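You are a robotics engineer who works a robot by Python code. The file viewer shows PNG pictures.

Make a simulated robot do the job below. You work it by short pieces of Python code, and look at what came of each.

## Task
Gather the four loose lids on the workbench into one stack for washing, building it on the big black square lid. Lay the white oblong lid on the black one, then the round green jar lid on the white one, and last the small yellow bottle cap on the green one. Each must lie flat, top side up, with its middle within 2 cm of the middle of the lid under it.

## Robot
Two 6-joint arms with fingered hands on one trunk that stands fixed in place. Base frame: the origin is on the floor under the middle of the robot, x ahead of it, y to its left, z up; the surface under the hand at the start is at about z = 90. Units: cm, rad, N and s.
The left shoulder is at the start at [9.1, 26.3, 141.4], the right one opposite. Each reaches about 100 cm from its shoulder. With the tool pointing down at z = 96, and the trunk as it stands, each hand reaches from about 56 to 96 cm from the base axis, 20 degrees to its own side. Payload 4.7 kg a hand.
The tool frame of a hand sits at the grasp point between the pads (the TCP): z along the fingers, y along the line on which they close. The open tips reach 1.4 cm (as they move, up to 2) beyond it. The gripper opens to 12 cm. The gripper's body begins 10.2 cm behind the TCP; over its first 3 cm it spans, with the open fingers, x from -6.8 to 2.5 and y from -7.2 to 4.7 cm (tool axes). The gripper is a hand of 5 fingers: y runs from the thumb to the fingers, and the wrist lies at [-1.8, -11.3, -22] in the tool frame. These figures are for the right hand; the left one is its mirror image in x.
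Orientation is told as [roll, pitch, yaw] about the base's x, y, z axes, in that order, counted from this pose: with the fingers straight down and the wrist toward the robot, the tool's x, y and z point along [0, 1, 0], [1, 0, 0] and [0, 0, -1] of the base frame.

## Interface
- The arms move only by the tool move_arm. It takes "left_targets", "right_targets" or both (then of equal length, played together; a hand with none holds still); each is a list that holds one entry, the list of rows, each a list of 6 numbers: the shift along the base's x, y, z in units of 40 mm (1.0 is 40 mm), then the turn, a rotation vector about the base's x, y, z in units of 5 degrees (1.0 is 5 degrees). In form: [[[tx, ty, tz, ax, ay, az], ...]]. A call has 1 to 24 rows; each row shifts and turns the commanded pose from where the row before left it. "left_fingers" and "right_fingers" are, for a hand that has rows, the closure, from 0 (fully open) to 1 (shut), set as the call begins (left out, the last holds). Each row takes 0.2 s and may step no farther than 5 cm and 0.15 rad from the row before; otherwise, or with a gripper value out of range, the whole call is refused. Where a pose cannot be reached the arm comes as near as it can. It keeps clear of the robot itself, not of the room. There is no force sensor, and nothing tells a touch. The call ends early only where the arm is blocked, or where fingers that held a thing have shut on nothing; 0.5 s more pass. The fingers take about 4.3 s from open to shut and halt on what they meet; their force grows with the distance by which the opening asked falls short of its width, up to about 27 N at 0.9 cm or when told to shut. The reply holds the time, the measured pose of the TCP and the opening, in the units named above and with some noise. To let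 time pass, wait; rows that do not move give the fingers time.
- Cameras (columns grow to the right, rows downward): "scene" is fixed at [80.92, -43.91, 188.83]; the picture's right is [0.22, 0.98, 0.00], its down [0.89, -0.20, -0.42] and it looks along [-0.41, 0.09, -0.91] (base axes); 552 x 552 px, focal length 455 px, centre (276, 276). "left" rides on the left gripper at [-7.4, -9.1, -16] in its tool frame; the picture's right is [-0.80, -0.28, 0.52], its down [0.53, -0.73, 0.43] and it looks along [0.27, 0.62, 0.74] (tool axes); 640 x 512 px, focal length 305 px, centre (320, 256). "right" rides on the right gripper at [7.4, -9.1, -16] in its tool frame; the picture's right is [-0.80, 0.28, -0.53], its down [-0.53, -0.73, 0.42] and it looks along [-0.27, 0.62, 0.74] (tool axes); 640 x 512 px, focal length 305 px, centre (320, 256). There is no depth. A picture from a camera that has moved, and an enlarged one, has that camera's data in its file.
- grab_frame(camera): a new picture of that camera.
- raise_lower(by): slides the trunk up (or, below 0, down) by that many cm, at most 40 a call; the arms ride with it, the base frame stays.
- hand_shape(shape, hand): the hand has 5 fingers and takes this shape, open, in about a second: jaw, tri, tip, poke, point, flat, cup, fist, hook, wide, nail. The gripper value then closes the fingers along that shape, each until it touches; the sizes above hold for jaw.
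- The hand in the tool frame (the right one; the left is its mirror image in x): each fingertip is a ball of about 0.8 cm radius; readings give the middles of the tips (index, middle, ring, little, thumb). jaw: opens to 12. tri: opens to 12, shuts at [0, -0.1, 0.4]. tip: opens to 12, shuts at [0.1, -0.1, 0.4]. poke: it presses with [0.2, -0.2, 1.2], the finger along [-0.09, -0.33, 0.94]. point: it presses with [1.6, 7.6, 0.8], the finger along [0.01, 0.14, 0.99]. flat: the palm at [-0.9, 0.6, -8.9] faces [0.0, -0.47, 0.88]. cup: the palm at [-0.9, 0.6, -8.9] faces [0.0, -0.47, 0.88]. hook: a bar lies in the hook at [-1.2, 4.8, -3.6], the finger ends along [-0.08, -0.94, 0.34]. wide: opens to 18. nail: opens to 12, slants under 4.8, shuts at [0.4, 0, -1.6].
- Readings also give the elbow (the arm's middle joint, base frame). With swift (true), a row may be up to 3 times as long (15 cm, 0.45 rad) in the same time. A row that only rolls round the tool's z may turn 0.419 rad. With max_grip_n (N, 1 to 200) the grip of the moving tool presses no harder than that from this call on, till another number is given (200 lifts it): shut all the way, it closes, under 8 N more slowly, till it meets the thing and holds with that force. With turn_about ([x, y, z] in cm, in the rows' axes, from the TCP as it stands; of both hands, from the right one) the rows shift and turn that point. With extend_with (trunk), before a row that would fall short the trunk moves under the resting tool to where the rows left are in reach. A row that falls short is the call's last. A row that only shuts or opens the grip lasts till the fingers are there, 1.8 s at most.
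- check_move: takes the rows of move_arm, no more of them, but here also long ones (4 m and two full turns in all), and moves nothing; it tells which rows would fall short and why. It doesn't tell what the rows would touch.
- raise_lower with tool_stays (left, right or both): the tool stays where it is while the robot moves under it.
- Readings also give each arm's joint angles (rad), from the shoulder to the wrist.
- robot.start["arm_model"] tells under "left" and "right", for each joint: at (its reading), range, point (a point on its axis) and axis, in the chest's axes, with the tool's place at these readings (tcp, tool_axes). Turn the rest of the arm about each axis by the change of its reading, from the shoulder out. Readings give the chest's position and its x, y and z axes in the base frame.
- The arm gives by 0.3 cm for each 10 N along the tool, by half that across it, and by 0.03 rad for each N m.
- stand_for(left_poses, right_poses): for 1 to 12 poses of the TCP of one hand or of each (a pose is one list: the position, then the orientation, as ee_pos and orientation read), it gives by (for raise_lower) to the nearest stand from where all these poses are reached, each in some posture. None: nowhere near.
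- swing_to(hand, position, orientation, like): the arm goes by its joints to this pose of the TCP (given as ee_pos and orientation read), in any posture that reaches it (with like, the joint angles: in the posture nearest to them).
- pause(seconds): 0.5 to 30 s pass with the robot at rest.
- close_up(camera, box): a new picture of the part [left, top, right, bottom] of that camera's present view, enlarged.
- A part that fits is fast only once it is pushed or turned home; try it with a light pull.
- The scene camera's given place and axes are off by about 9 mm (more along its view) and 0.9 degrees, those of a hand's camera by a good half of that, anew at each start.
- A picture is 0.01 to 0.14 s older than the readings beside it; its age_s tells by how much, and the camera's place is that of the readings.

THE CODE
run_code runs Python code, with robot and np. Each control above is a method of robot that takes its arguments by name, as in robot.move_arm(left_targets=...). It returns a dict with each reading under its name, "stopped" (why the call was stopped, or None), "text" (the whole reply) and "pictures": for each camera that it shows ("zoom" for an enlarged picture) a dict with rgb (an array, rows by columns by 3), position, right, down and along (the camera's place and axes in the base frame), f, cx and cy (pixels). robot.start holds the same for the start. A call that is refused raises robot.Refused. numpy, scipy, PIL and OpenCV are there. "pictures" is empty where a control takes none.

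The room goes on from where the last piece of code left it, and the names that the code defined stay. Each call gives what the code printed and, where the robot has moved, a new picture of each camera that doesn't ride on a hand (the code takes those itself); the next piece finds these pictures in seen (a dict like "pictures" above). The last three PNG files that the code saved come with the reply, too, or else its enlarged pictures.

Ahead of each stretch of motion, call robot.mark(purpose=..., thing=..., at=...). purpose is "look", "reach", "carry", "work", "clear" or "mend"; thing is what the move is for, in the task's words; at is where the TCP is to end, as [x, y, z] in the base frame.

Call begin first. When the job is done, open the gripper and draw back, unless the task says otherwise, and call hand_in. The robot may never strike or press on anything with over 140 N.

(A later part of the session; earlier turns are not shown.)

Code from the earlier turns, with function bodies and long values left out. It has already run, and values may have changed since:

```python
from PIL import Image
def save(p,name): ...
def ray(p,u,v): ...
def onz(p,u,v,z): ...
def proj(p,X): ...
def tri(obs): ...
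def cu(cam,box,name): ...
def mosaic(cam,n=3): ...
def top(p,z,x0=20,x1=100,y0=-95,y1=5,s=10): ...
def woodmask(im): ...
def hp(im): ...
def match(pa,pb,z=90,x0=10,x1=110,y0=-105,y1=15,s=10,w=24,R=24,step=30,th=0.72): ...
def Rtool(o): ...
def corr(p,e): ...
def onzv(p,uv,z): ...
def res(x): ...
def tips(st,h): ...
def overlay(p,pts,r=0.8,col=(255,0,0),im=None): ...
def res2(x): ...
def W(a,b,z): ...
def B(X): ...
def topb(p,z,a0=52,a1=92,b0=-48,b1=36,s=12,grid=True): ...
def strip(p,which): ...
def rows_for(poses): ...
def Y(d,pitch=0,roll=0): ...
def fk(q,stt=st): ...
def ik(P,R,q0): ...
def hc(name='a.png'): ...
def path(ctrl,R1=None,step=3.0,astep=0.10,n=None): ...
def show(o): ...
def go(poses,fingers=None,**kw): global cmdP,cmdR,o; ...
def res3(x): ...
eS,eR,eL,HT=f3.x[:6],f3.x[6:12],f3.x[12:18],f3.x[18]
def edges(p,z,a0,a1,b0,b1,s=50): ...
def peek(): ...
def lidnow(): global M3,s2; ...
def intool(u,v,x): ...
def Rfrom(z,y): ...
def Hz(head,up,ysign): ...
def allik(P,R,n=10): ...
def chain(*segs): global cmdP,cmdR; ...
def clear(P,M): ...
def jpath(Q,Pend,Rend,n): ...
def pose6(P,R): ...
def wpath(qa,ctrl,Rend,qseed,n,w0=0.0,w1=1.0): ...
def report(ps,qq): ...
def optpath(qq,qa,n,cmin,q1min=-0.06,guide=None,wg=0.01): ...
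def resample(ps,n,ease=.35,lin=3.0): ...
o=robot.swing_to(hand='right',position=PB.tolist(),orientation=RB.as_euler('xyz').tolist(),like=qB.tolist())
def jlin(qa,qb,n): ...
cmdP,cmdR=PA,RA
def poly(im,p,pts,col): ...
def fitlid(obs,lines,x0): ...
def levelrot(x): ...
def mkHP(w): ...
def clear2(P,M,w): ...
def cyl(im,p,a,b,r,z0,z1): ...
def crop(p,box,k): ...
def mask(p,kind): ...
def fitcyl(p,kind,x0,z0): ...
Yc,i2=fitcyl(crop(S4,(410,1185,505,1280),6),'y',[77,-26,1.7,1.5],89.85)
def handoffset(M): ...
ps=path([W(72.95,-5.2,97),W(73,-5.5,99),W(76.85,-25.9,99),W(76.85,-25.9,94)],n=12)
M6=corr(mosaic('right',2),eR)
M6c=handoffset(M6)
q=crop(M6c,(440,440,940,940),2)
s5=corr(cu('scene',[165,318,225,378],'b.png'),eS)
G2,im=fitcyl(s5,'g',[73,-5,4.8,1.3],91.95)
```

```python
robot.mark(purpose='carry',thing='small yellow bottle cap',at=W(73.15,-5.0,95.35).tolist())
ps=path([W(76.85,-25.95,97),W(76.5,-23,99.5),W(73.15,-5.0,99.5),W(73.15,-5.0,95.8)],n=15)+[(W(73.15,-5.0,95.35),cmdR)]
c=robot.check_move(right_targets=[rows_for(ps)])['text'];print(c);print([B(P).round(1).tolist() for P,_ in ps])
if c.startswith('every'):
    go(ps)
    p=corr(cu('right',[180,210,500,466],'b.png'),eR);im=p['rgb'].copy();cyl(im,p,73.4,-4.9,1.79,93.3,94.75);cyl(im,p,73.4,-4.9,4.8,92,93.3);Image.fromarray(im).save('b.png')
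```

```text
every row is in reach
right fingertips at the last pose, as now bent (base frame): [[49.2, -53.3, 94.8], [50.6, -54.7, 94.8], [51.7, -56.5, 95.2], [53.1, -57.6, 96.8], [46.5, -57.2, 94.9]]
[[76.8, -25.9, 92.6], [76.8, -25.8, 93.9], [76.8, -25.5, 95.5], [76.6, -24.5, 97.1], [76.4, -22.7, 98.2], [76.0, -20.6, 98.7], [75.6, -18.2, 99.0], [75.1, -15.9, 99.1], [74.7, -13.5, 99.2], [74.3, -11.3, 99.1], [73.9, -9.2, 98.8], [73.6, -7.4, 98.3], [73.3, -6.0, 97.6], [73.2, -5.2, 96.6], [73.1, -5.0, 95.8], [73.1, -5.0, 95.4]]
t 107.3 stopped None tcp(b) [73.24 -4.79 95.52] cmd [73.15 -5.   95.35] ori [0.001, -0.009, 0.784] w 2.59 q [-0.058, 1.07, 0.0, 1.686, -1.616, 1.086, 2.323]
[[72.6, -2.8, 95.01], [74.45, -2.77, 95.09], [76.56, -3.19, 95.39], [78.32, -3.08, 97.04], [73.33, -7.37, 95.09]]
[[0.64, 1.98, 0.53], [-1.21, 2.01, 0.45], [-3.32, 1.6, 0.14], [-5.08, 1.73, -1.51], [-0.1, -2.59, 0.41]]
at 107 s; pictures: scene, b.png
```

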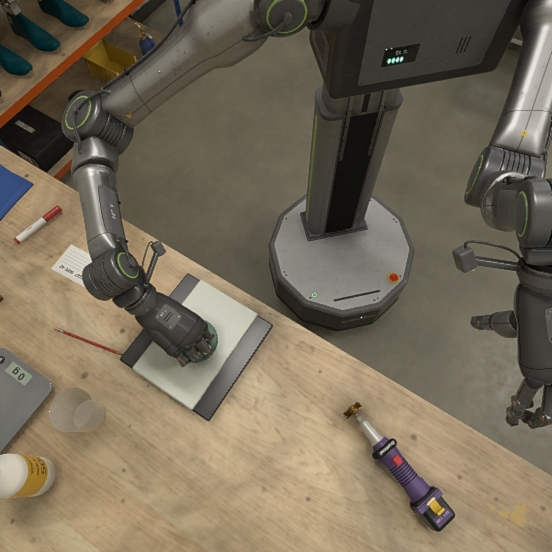

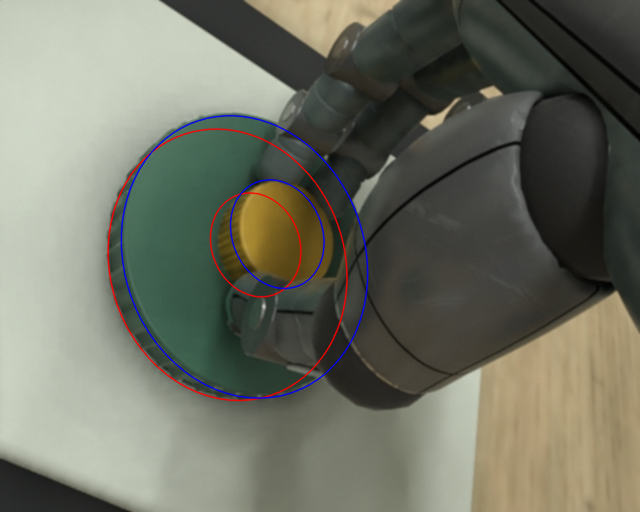

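```python
robot.mark(purpose='clear',thing='small yellow bottle cap',at=W(62,-14,108).tolist())
go([(cmdP,cmdR)]*3,fingers=0.66)
if o['right_grip_width']>5:
    ps=path([W(73.15,-5,104),W(62,-14,108)],Y(52),n=9)
    c=robot.check_move(right_targets=[rows_for(ps)])['text'];print(c)
    if c.startswith('every'):
        go(ps,fingers=0.34)
s6=corr(cu('scene',[110,260,280,430],'a.png'),eS)
s7=corr(cu('scene',[160,305,230,375],'b.png'),eS)
G3,i1=fitcyl(s7,'g',[73,-5,4.8,1.3],92.0);Y3,i2=fitcyl(s7,'y',[73,-5,1.8,1.4],93.3);Image.fromarray(np.hstack([s7['rgb'],i1,i2])).save('b.png')
p=hc('c.png')
```

```text
t 109.2 stopped None tcp(b) [73.28 -4.94 95.35] cmd [73.15 -5.   95.35] ori [0.001, -0.007, 0.784] w 6.09 q [-0.058, 1.07, 0.0, 1.682, -1.616, 1.086, 2.32]
[[72.61, -1.12, 94.82], [74.72, -1.08, 94.87], [76.59, -1.01, 95.32], [78.41, -0.73, 96.93], [73.24, -9.01, 94.91]]
[[0.67, 3.82, 0.56], [-1.44, 3.86, 0.51], [-3.31, 3.94, 0.05], [-5.13, 4.23, -1.56], [0.03, -4.07, 0.41]]
right hand would fall short: row 7, 8, 9 (row 7: the arm can't take that pose from this posture; short by 0.6 cm and 0.0 rad; the last pose is in reach with the trunk moved by 5.0 cm; with extend_with the robot looks for a place from which the rows are in reach)
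right fingertips at the last pose, as now bent (base frame): [[35.9, -50.2, 107.5], [37.6, -51.5, 107.5], [39.1, -52.7, 108.0], [40.7, -53.6, 109.5], [31.5, -56.9, 107.6]]
g [74.89 -5.87  6.66  3.12] 28.821169557336162
y [74.61 -3.84 -0.23  1.27] 1.6962620733702367
at 109 s; pictures: scene, a.png, b.png, c.png
```

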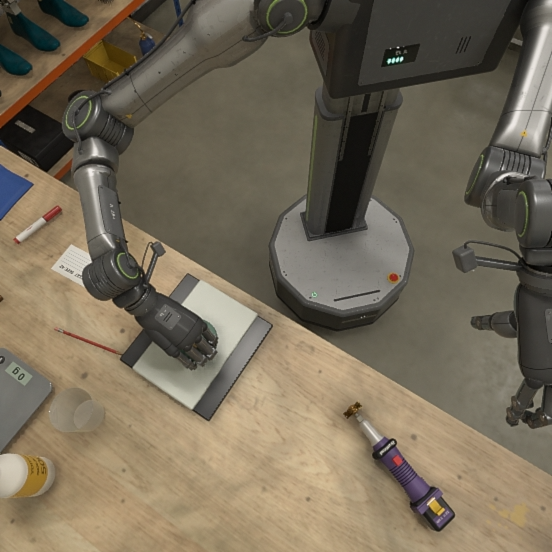

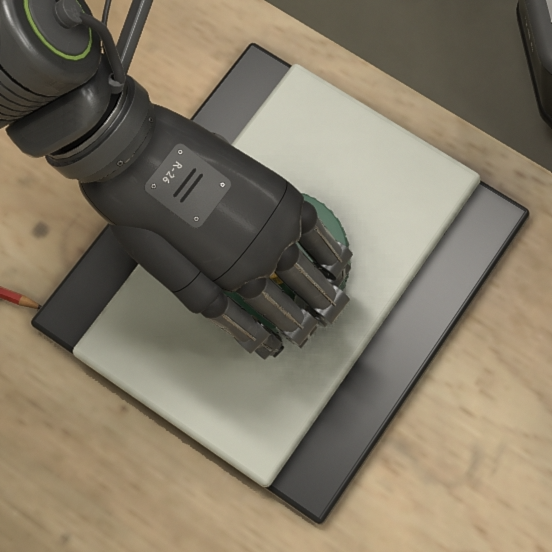

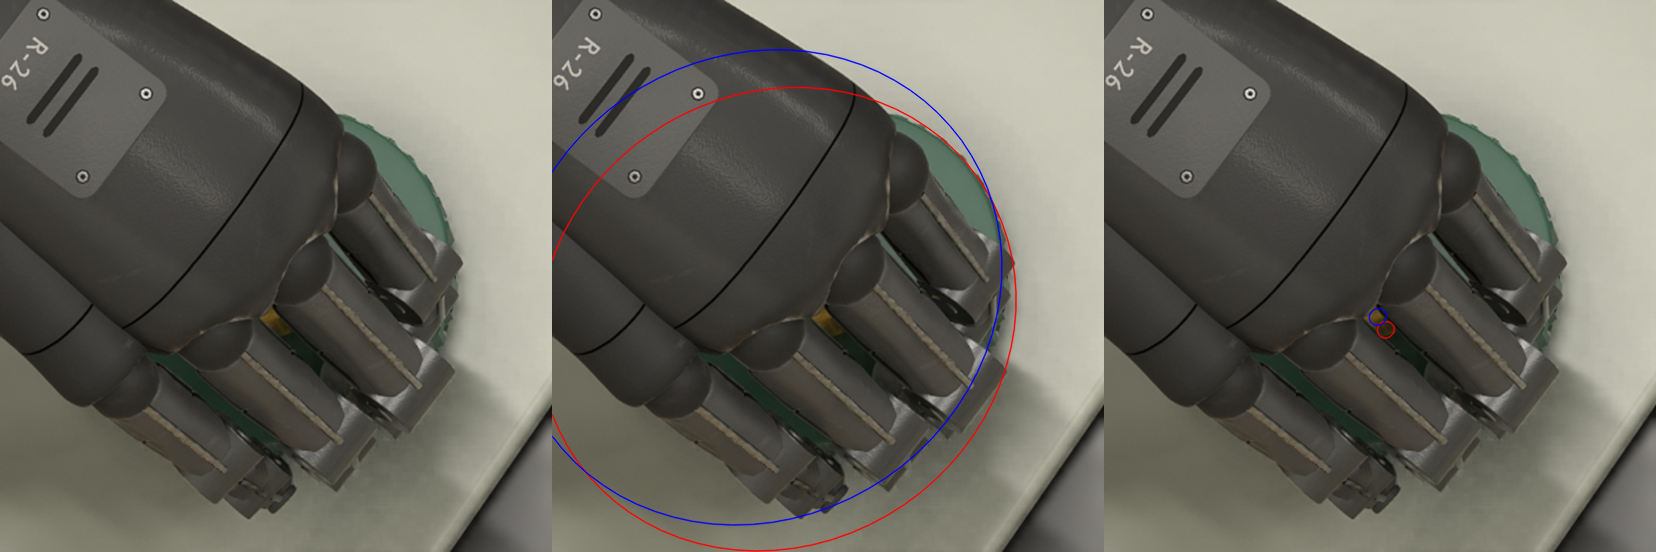

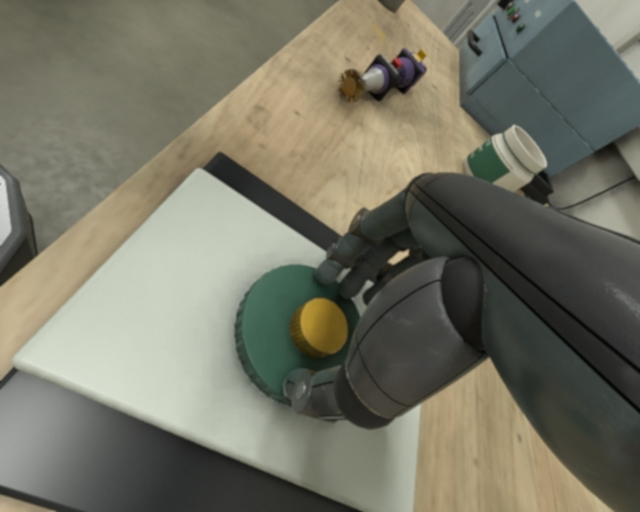

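```python
for end in (W(64,-8,107),W(66,-8,107),W(68,-6,107)):
    ps=path([W(73.15,-5,104),end],Y(50),n=8)
    c=robot.check_move(right_targets=[rows_for(ps)])['text'];print(c)
    if c.startswith('every'):
        robot.mark(purpose='clear',thing='small yellow bottle cap',at=end.tolist())
        go(ps,fingers=0.34);break
s6=corr(cu('scene',[110,260,280,430],'a.png'),eS)
s7=corr(cu('scene',[165,312,225,372],'b.png'),eS)
Y3,i2=fitcyl(s7,'y',[73,-5,1.8,1.4],93.3);cyl(i2,s7,*G2[:3],91.95,93.2);Image.fromarray(np.hstack([s7['rgb'],i2])).save('b.png')
p=hc('c.png')
```

```text
every row is in reach
right fingertips at the last pose, as now bent (base frame): [[41.7, -47.5, 106.5], [43.3, -48.8, 106.5], [44.7, -50.0, 107.0], [46.3, -51.0, 108.5], [37.1, -54.0, 106.6]]
t 111.8 stopped None tcp(b) [ 63.87  -7.93 107.01] cmd [ 64.  -8. 107.] ori [0.003, 0.0, 0.868] w 11.99 q [-0.436, 1.639, 0.0, 2.079, -1.234, 0.62, 2.382]
[[62.67, -1.33, 106.57], [64.61, -1.06, 106.47], [66.55, -0.74, 106.95], [68.53, -0.94, 109.21], [64.4, -14.77, 106.7]]
[[0.65, 6.67, 0.44], [-1.3, 6.78, 0.54], [-3.26, 6.94, 0.05], [-5.21, 6.58, -2.22], [0.04, -6.86, 0.31]]
y [73.59 -5.12  1.81  1.43] 0.31861074117071686
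at 112 s; pictures: scene, a.png, b.png, c.png
```

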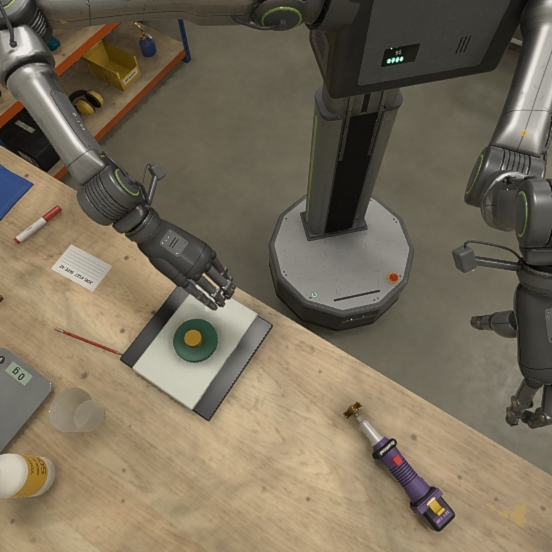

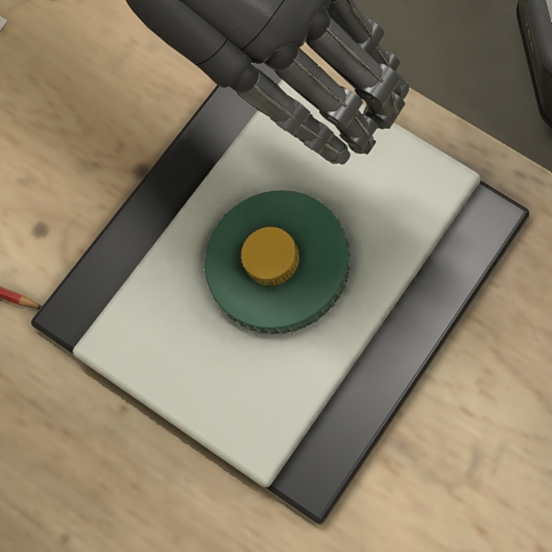

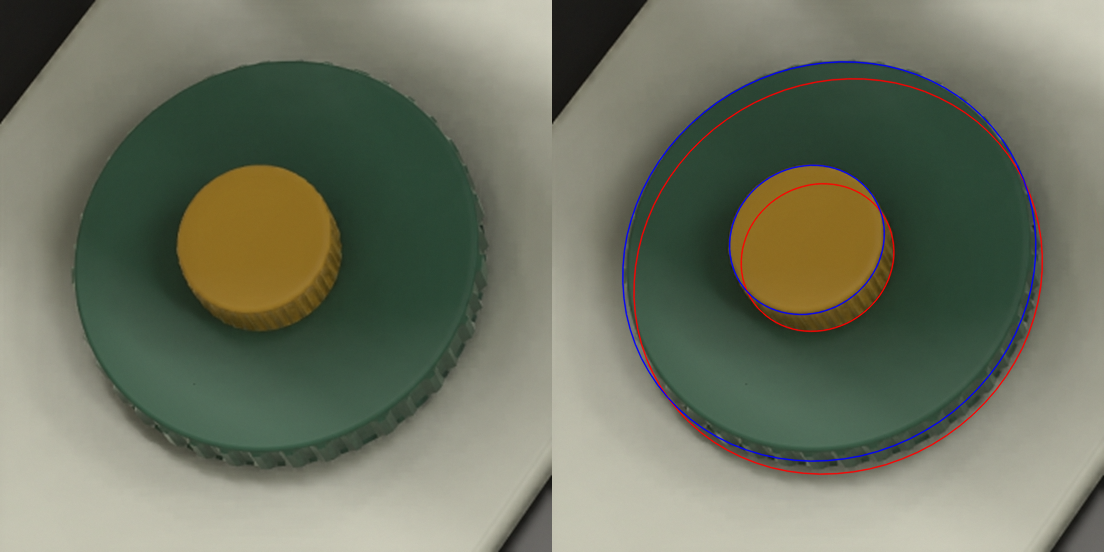

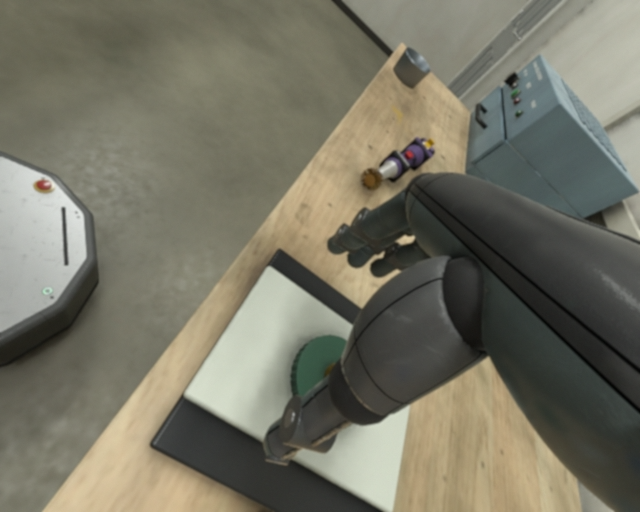

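Request:
hand_in()

```text
Handed in.
```

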